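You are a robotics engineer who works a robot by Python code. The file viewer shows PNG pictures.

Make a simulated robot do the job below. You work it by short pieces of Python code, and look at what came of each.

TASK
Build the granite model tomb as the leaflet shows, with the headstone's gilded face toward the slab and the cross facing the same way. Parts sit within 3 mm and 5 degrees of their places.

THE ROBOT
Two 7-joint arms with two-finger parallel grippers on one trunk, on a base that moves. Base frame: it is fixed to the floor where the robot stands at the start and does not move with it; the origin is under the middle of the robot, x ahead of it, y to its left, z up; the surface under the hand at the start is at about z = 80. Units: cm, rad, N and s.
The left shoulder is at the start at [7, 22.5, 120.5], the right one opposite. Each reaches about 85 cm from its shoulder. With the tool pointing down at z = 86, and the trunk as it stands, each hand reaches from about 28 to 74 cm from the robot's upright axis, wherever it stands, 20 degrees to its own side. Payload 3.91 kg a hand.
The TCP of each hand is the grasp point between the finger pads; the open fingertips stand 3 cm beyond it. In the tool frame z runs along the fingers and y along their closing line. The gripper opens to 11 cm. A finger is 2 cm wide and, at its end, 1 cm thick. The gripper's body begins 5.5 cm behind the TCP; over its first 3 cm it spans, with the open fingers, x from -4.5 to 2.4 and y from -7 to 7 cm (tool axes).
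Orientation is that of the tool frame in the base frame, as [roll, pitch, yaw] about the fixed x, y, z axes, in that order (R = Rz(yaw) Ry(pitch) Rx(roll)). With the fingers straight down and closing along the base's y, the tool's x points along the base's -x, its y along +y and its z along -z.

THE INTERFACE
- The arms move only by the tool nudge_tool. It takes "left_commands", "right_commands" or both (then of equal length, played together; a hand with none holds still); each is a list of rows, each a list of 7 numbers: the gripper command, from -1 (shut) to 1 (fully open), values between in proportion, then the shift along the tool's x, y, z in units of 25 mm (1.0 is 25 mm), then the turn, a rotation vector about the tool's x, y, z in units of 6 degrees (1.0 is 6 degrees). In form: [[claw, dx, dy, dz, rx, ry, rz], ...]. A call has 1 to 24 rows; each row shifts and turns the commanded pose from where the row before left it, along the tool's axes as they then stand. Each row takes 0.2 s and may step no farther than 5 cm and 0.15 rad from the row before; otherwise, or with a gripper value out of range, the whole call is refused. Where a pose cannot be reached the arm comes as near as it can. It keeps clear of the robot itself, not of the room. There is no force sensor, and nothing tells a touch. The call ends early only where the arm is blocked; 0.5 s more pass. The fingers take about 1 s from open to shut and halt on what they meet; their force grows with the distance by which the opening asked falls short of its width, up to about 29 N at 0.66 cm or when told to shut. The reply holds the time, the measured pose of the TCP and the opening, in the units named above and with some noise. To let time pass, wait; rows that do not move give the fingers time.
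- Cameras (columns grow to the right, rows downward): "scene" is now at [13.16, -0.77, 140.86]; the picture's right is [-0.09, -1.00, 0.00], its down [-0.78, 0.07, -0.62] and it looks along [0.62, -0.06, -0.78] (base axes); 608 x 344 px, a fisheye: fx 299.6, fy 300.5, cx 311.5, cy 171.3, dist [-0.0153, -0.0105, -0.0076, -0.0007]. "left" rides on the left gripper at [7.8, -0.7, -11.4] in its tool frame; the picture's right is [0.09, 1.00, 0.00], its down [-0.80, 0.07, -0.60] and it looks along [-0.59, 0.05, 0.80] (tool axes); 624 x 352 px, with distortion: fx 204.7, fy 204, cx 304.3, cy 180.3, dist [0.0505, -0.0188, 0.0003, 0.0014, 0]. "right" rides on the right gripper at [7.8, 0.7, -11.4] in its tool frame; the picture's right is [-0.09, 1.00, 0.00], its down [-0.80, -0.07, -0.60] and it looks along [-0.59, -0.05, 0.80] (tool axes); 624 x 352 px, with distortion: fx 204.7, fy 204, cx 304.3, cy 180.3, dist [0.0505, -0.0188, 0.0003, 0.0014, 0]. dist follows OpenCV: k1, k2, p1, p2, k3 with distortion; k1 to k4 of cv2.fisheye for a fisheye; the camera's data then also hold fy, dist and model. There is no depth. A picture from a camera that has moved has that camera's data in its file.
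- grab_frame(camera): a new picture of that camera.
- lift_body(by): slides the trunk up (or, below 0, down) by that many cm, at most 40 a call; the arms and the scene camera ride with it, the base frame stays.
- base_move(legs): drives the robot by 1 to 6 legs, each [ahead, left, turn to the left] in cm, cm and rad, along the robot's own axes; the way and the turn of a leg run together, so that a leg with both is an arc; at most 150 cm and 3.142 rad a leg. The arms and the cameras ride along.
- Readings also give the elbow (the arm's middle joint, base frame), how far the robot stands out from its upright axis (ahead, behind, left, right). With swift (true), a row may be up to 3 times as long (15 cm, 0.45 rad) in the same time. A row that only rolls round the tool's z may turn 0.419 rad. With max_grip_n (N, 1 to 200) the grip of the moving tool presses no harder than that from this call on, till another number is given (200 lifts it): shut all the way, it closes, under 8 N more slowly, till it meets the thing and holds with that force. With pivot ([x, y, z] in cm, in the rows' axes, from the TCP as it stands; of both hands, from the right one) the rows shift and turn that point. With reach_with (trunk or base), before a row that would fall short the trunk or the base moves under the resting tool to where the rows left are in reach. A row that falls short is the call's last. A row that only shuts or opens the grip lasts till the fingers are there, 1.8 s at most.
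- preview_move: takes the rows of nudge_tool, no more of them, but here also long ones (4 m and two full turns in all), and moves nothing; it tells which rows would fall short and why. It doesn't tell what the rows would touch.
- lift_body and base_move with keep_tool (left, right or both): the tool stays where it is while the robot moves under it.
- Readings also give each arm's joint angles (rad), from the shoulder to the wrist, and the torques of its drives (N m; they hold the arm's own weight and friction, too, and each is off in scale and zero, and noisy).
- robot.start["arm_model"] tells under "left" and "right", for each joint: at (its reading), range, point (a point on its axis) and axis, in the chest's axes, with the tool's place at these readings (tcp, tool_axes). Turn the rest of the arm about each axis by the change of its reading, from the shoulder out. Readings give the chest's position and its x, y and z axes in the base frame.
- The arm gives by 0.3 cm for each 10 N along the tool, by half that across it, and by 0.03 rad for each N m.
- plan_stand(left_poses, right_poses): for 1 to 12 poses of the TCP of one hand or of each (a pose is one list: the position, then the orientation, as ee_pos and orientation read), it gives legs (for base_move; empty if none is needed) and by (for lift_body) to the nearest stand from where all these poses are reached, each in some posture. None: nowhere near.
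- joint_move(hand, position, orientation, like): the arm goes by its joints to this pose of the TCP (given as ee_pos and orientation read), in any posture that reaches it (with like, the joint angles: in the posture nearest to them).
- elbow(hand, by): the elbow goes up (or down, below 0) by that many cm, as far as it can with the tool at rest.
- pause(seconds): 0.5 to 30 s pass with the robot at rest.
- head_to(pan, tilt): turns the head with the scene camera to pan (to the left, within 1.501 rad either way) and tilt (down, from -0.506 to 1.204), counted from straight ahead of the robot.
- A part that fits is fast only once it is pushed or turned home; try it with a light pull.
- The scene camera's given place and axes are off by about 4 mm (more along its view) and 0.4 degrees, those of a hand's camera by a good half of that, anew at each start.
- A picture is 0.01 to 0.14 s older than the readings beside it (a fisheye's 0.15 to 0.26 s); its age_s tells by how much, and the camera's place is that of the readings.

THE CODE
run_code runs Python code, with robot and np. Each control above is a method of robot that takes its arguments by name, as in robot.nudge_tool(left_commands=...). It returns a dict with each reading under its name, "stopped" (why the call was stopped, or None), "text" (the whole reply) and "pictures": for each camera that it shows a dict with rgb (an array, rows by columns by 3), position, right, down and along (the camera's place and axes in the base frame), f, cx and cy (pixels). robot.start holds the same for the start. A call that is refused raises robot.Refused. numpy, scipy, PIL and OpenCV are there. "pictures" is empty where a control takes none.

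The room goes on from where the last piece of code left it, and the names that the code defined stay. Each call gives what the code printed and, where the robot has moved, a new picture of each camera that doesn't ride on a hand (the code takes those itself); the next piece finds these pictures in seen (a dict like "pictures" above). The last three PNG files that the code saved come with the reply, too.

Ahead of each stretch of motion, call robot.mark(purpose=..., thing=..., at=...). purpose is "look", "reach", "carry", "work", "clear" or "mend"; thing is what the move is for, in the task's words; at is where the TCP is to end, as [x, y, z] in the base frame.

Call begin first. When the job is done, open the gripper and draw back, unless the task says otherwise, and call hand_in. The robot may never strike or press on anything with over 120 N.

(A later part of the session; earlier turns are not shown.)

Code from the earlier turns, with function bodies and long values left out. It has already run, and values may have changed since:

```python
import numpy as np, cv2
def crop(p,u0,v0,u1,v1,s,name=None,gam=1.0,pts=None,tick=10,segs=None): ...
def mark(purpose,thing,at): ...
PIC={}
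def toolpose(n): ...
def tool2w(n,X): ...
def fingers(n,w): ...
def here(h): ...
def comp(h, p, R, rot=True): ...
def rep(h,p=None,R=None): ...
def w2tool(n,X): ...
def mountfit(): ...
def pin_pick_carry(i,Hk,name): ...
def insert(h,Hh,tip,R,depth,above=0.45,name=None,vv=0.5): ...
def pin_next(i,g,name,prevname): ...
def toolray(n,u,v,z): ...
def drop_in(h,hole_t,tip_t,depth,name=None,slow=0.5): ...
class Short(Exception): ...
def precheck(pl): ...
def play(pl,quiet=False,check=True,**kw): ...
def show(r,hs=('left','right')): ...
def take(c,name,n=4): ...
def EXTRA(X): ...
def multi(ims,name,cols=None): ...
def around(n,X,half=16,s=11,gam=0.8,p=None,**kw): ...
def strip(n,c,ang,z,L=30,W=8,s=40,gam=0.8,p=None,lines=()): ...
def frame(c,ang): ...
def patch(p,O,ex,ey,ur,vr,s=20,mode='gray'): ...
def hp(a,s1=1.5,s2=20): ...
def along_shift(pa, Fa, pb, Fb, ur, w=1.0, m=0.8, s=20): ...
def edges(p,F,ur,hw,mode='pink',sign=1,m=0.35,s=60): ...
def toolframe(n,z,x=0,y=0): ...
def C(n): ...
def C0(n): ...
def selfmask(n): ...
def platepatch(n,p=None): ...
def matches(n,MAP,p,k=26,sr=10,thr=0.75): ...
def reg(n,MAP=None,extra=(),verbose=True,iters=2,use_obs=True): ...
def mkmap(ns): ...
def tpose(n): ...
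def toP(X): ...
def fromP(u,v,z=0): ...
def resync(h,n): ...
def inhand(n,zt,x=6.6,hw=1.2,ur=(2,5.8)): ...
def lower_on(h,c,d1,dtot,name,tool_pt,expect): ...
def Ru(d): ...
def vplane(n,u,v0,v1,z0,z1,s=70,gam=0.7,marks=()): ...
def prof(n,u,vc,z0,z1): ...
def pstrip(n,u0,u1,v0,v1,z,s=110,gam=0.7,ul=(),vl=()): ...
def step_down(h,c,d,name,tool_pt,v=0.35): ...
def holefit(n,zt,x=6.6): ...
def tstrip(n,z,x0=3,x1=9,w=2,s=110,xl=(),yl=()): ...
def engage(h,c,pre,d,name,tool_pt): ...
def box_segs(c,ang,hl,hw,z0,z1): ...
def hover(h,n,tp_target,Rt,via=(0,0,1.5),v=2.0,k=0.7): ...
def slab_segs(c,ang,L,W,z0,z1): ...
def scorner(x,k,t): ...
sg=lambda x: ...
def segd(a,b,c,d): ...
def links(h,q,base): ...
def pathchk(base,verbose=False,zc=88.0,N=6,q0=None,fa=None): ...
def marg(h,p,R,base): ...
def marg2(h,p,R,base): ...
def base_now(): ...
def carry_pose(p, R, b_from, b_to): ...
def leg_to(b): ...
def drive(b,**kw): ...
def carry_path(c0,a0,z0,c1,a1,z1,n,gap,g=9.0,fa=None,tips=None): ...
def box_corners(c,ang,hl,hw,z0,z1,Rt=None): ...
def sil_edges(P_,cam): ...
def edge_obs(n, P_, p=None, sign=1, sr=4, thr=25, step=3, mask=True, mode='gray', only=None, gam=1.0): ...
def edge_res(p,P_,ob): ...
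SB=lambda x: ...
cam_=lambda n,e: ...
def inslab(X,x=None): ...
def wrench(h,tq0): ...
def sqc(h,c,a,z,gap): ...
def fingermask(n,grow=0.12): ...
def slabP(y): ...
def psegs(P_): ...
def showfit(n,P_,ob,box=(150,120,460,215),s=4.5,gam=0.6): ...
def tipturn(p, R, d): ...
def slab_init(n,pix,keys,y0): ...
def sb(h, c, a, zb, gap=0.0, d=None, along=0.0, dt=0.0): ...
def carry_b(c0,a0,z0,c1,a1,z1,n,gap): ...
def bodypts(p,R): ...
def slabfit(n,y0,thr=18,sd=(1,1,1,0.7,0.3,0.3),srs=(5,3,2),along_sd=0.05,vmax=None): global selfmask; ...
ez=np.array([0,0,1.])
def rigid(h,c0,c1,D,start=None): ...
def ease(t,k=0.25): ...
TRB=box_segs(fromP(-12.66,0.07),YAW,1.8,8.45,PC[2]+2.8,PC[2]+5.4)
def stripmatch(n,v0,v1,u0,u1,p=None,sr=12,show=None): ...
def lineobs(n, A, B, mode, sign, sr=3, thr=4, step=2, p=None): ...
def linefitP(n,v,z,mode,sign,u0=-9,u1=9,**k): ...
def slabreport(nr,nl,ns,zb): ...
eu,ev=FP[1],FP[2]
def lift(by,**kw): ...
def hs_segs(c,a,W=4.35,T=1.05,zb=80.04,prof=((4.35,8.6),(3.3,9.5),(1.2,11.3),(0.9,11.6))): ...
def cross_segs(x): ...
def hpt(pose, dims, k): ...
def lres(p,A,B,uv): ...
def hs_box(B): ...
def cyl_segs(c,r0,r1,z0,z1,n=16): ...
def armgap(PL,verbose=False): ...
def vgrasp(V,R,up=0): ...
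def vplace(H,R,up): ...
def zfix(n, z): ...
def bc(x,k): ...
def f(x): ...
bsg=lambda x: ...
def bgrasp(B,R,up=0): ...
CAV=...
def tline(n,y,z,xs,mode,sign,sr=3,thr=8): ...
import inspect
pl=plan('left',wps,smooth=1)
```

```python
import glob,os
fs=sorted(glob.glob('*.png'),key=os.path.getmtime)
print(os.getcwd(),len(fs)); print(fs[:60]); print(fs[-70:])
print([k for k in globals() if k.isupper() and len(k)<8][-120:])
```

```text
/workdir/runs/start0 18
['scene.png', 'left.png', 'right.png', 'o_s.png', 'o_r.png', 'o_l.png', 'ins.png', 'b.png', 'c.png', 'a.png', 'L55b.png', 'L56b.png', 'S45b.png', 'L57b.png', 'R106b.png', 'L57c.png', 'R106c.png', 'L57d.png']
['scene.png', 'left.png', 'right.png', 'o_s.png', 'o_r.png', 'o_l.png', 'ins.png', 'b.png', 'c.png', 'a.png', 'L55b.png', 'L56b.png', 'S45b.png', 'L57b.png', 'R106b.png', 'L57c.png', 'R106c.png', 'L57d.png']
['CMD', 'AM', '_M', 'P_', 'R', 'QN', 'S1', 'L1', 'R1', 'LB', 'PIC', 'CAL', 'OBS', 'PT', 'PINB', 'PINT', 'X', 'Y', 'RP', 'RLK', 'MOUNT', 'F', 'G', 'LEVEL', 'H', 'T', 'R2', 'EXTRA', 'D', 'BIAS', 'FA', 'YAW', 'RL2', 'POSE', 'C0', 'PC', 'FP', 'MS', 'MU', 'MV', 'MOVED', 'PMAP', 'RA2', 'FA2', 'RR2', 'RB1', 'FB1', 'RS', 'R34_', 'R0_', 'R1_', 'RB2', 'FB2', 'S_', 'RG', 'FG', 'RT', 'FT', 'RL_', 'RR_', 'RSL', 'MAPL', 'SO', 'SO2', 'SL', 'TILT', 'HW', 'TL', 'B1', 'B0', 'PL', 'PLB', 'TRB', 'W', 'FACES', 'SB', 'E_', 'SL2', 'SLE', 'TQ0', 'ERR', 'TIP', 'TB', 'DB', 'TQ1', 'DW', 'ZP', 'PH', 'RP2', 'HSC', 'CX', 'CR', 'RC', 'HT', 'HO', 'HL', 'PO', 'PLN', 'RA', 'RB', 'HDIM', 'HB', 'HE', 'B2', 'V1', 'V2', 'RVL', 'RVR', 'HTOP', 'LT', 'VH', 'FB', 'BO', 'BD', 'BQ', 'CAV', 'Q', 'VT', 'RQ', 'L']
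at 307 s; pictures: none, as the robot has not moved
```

```python
print(list(PIC.keys()))
for k in ['FB','BD','CAV','TRB','BO','BQ']:
    print(k,globals()[k])
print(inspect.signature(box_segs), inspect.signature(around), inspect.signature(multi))
```

```text
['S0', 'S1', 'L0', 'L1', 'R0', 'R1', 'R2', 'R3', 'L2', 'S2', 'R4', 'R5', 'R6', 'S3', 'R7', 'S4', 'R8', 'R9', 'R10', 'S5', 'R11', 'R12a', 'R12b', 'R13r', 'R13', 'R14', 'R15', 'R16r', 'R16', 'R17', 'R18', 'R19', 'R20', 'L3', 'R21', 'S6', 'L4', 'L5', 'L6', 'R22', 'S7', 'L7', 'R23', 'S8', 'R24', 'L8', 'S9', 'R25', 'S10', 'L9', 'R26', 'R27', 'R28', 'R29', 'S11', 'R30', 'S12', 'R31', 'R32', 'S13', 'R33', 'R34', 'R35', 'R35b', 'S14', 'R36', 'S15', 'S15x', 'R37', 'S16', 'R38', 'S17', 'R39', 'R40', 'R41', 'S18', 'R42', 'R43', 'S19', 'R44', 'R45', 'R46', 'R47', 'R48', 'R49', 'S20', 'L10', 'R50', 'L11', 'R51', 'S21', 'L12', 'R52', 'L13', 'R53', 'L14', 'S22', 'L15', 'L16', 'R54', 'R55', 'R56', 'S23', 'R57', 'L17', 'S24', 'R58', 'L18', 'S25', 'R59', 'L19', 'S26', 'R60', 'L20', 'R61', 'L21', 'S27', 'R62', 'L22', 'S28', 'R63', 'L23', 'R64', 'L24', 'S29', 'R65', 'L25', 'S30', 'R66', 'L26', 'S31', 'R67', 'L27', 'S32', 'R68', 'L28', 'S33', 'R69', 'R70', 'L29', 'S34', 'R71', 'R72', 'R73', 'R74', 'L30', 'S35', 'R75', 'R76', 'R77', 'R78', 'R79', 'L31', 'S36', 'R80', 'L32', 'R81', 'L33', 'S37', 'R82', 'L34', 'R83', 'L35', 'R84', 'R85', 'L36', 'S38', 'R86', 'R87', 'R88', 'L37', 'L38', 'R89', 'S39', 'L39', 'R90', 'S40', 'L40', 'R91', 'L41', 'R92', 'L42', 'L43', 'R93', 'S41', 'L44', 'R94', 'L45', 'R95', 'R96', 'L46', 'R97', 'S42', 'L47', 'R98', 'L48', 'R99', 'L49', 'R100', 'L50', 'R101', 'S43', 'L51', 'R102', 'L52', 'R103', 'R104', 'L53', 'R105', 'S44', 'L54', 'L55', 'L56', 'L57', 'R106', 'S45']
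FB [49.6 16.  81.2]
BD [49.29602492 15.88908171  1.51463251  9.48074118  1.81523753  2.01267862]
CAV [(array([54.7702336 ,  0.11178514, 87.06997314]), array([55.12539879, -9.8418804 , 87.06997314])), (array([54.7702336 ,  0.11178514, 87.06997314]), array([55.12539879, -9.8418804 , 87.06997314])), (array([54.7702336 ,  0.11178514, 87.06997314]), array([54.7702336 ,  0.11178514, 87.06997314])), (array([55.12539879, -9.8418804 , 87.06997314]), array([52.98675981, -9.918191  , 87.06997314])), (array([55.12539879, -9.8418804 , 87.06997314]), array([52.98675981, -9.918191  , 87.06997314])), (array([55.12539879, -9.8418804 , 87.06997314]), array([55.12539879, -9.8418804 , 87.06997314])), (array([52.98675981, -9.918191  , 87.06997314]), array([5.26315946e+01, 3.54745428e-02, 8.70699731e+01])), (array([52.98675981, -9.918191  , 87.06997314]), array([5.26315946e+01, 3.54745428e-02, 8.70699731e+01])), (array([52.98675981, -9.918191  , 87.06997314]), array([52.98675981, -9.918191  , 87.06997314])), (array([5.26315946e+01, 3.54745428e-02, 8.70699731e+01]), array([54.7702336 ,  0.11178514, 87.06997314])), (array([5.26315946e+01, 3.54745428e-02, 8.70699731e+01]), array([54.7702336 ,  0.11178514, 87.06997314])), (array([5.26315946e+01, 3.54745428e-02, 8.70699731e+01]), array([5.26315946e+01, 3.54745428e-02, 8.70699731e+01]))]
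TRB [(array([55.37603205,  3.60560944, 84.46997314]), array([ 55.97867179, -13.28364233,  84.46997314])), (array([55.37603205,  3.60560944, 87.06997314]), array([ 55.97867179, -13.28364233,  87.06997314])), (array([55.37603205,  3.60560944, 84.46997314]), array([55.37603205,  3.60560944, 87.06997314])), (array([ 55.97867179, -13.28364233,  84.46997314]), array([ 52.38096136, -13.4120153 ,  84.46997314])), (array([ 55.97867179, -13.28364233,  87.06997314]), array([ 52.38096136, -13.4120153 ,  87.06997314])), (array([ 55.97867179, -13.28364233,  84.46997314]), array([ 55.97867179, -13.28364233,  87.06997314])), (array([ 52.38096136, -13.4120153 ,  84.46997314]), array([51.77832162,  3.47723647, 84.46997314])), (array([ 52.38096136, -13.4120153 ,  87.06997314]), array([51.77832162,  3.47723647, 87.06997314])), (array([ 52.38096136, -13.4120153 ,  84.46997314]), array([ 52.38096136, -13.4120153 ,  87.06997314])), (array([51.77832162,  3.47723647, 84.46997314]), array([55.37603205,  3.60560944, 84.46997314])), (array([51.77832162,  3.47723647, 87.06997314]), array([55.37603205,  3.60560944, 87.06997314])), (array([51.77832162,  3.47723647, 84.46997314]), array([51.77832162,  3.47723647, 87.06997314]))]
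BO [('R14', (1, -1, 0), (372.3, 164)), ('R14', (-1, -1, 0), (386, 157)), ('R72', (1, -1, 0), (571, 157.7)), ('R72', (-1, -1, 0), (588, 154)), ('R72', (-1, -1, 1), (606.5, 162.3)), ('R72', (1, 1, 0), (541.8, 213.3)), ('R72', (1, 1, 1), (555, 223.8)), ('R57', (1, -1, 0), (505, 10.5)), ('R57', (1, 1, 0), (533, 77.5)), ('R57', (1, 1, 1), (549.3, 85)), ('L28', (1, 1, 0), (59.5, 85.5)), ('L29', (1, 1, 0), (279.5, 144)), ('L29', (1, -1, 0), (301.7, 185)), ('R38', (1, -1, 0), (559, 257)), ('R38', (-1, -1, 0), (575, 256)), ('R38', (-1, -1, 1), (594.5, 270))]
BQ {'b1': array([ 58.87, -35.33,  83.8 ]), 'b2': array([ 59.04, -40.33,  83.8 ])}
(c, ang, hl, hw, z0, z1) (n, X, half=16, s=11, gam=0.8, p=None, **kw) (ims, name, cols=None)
at 307 s; pictures: none, as the robot has not moved
```

```python
ims=[]
cen=np.array([53.88,-4.9,87.5])
a=crop(C('S45'),238,272,335,312,12,None,gam=0.7,segs=CAV)
b=crop(C('L57'),160,105,240,175,9,None,gam=0.6,segs=CAV)
c=crop(C('R106'),350,160,420,210,9,None,gam=0.6,segs=CAV)
multi([a],'a.png'); multi([b,c],'b.png')
crop(C('S1'),60,80,260,230,6,'c.png')
```

```text
at 307 s; pictures: a.png, b.png, c.png
```

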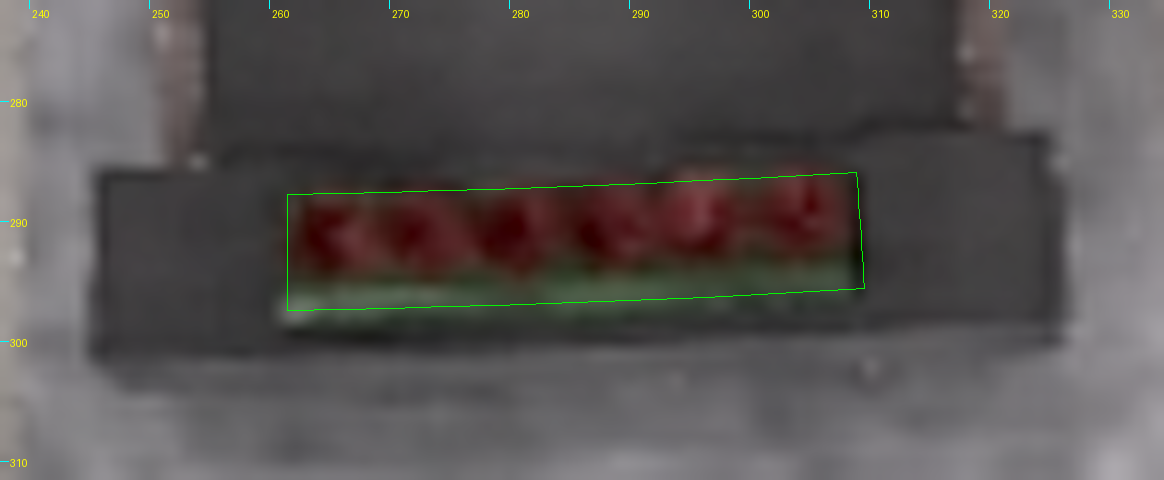

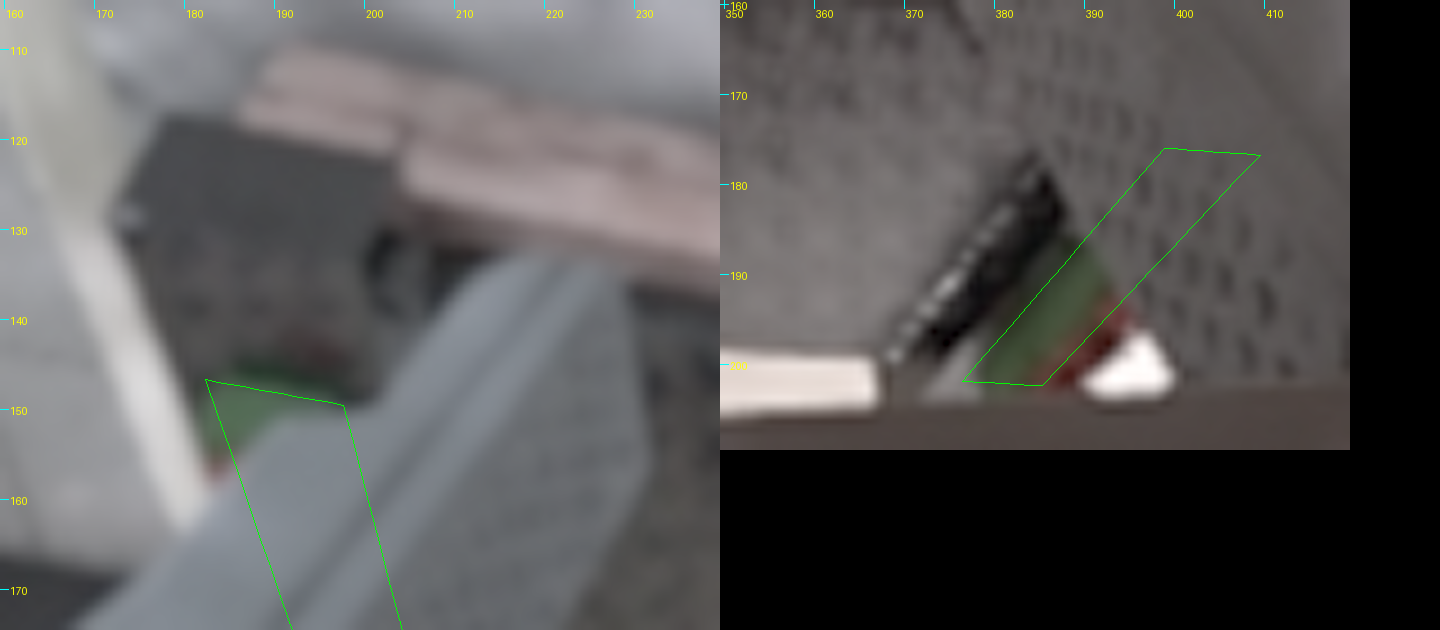

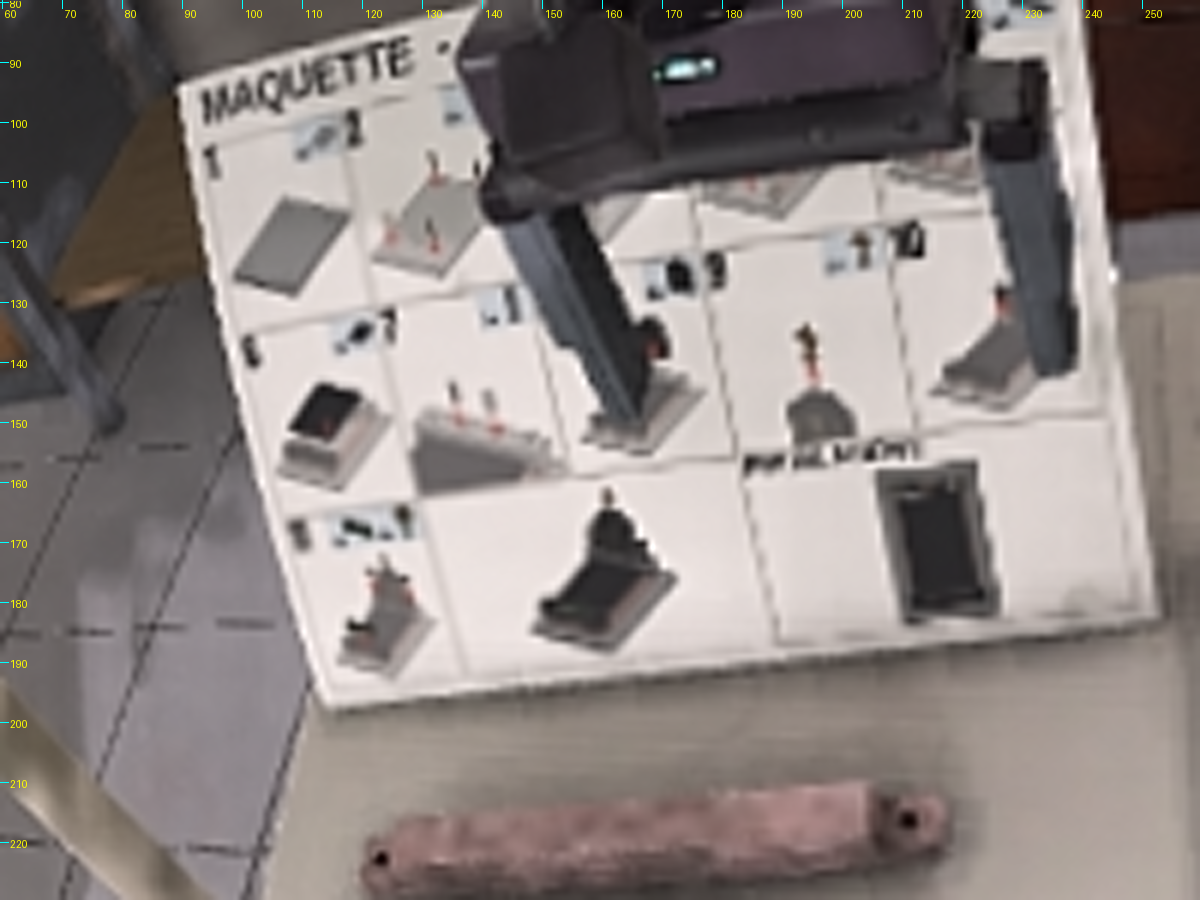

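```python
X=np.array([53.88,-4.9,87.5])
ims=[]
for n in ['L47','L48','L49','L50','L51','R101','R102','R103']:
    try:
        ims.append(around(n,X,half=60,s=3,gam=0.7))
    except Exception as e: print(n,e)
multi(ims,'a.png',cols=4)
```

```text
at 307 s; pictures: a.png
```

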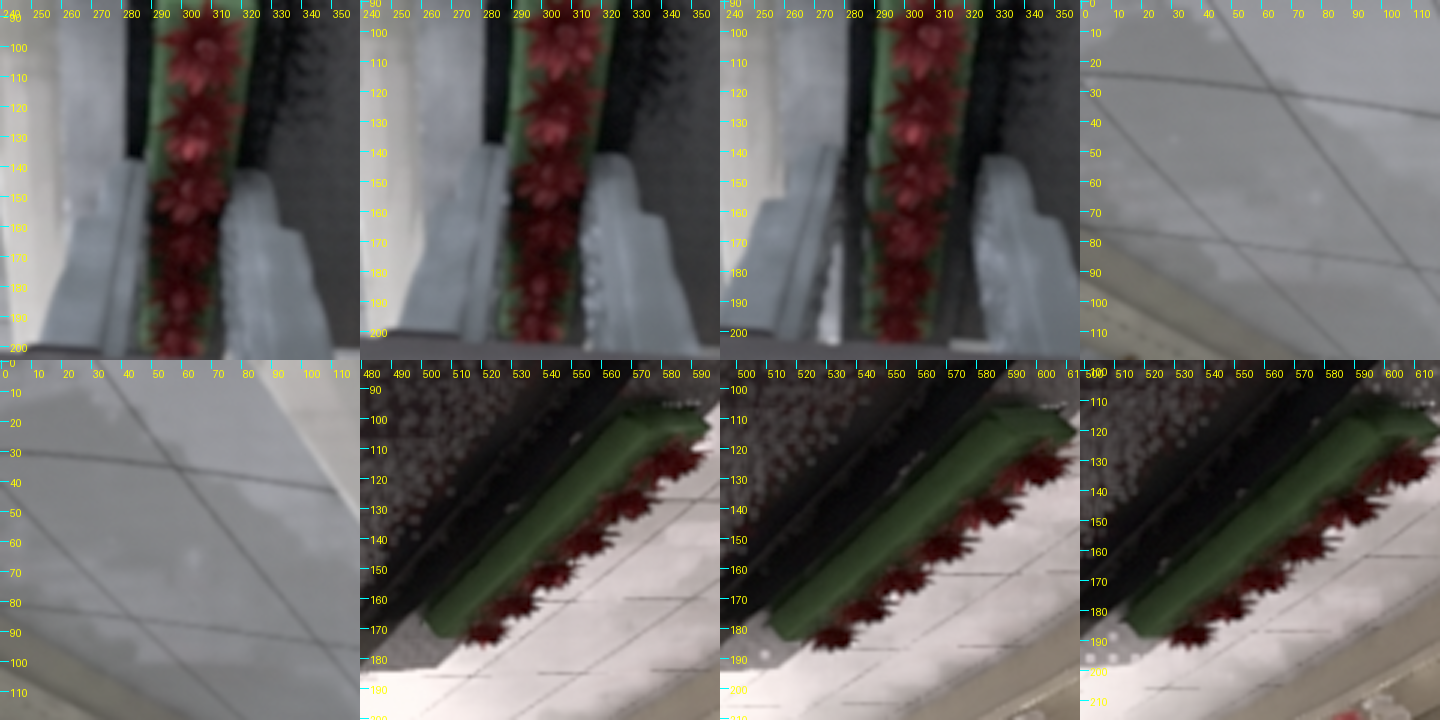

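```python
cc=np.array([53.88,-4.9])
ims=[]
import itertools
def boxs(z0,z1):
    c=np.array([53.878,-4.903,0]); S=[]
    P=[c+a*0.91*eu+b*4.74*ev for a,b in [(1,1),(1,-1),(-1,-1),(-1,1)]]
    for i in range(4):
        for z in (z0,z1): S.append((P[i]+z*ez,P[(i+1)%4]+z*ez))
        S.append((P[i]+z0*ez,P[i]+z1*ez))
    return S
for z1 in (88.07,89.07):
    ims.append(crop(C('R102'),490,80,624,195,5,None,gam=0.55,segs=boxs(87.07,z1)))
for z1 in (88.07,89.07):
    ims.append(crop(C('R101'),475,80,609,195,5,None,gam=0.55,segs=boxs(87.07,z1)+TRB))
multi(ims,'a.png',cols=2)
```

```text
at 307 s; pictures: a.png
```

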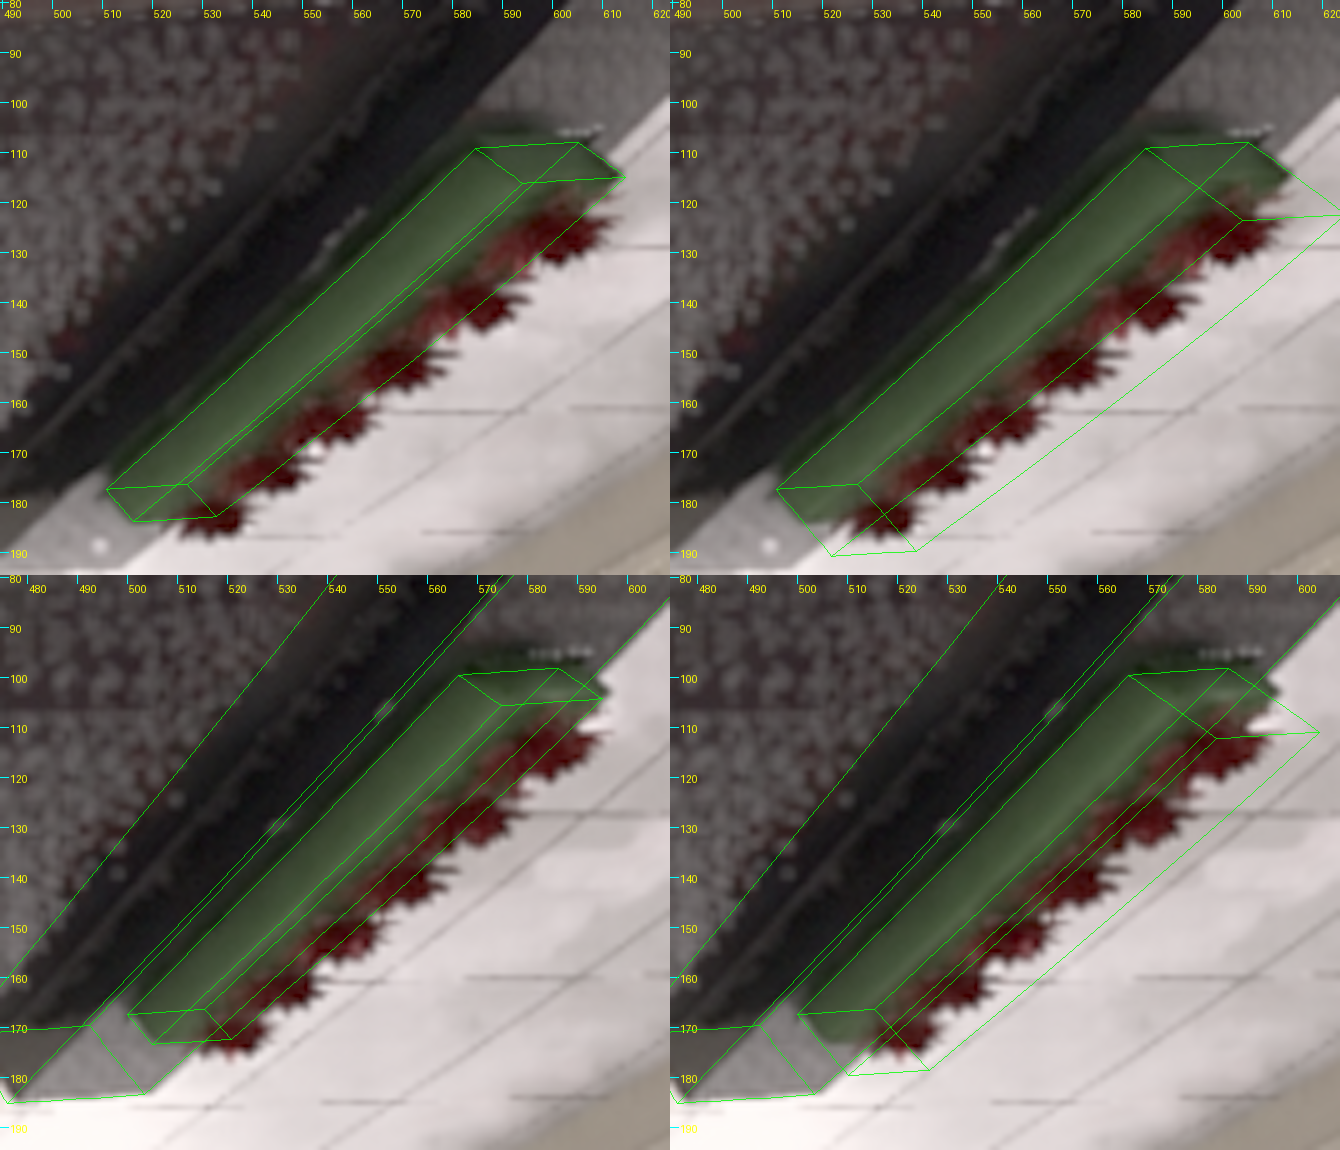

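Request:
hand_in()

```text
Handed in.
```

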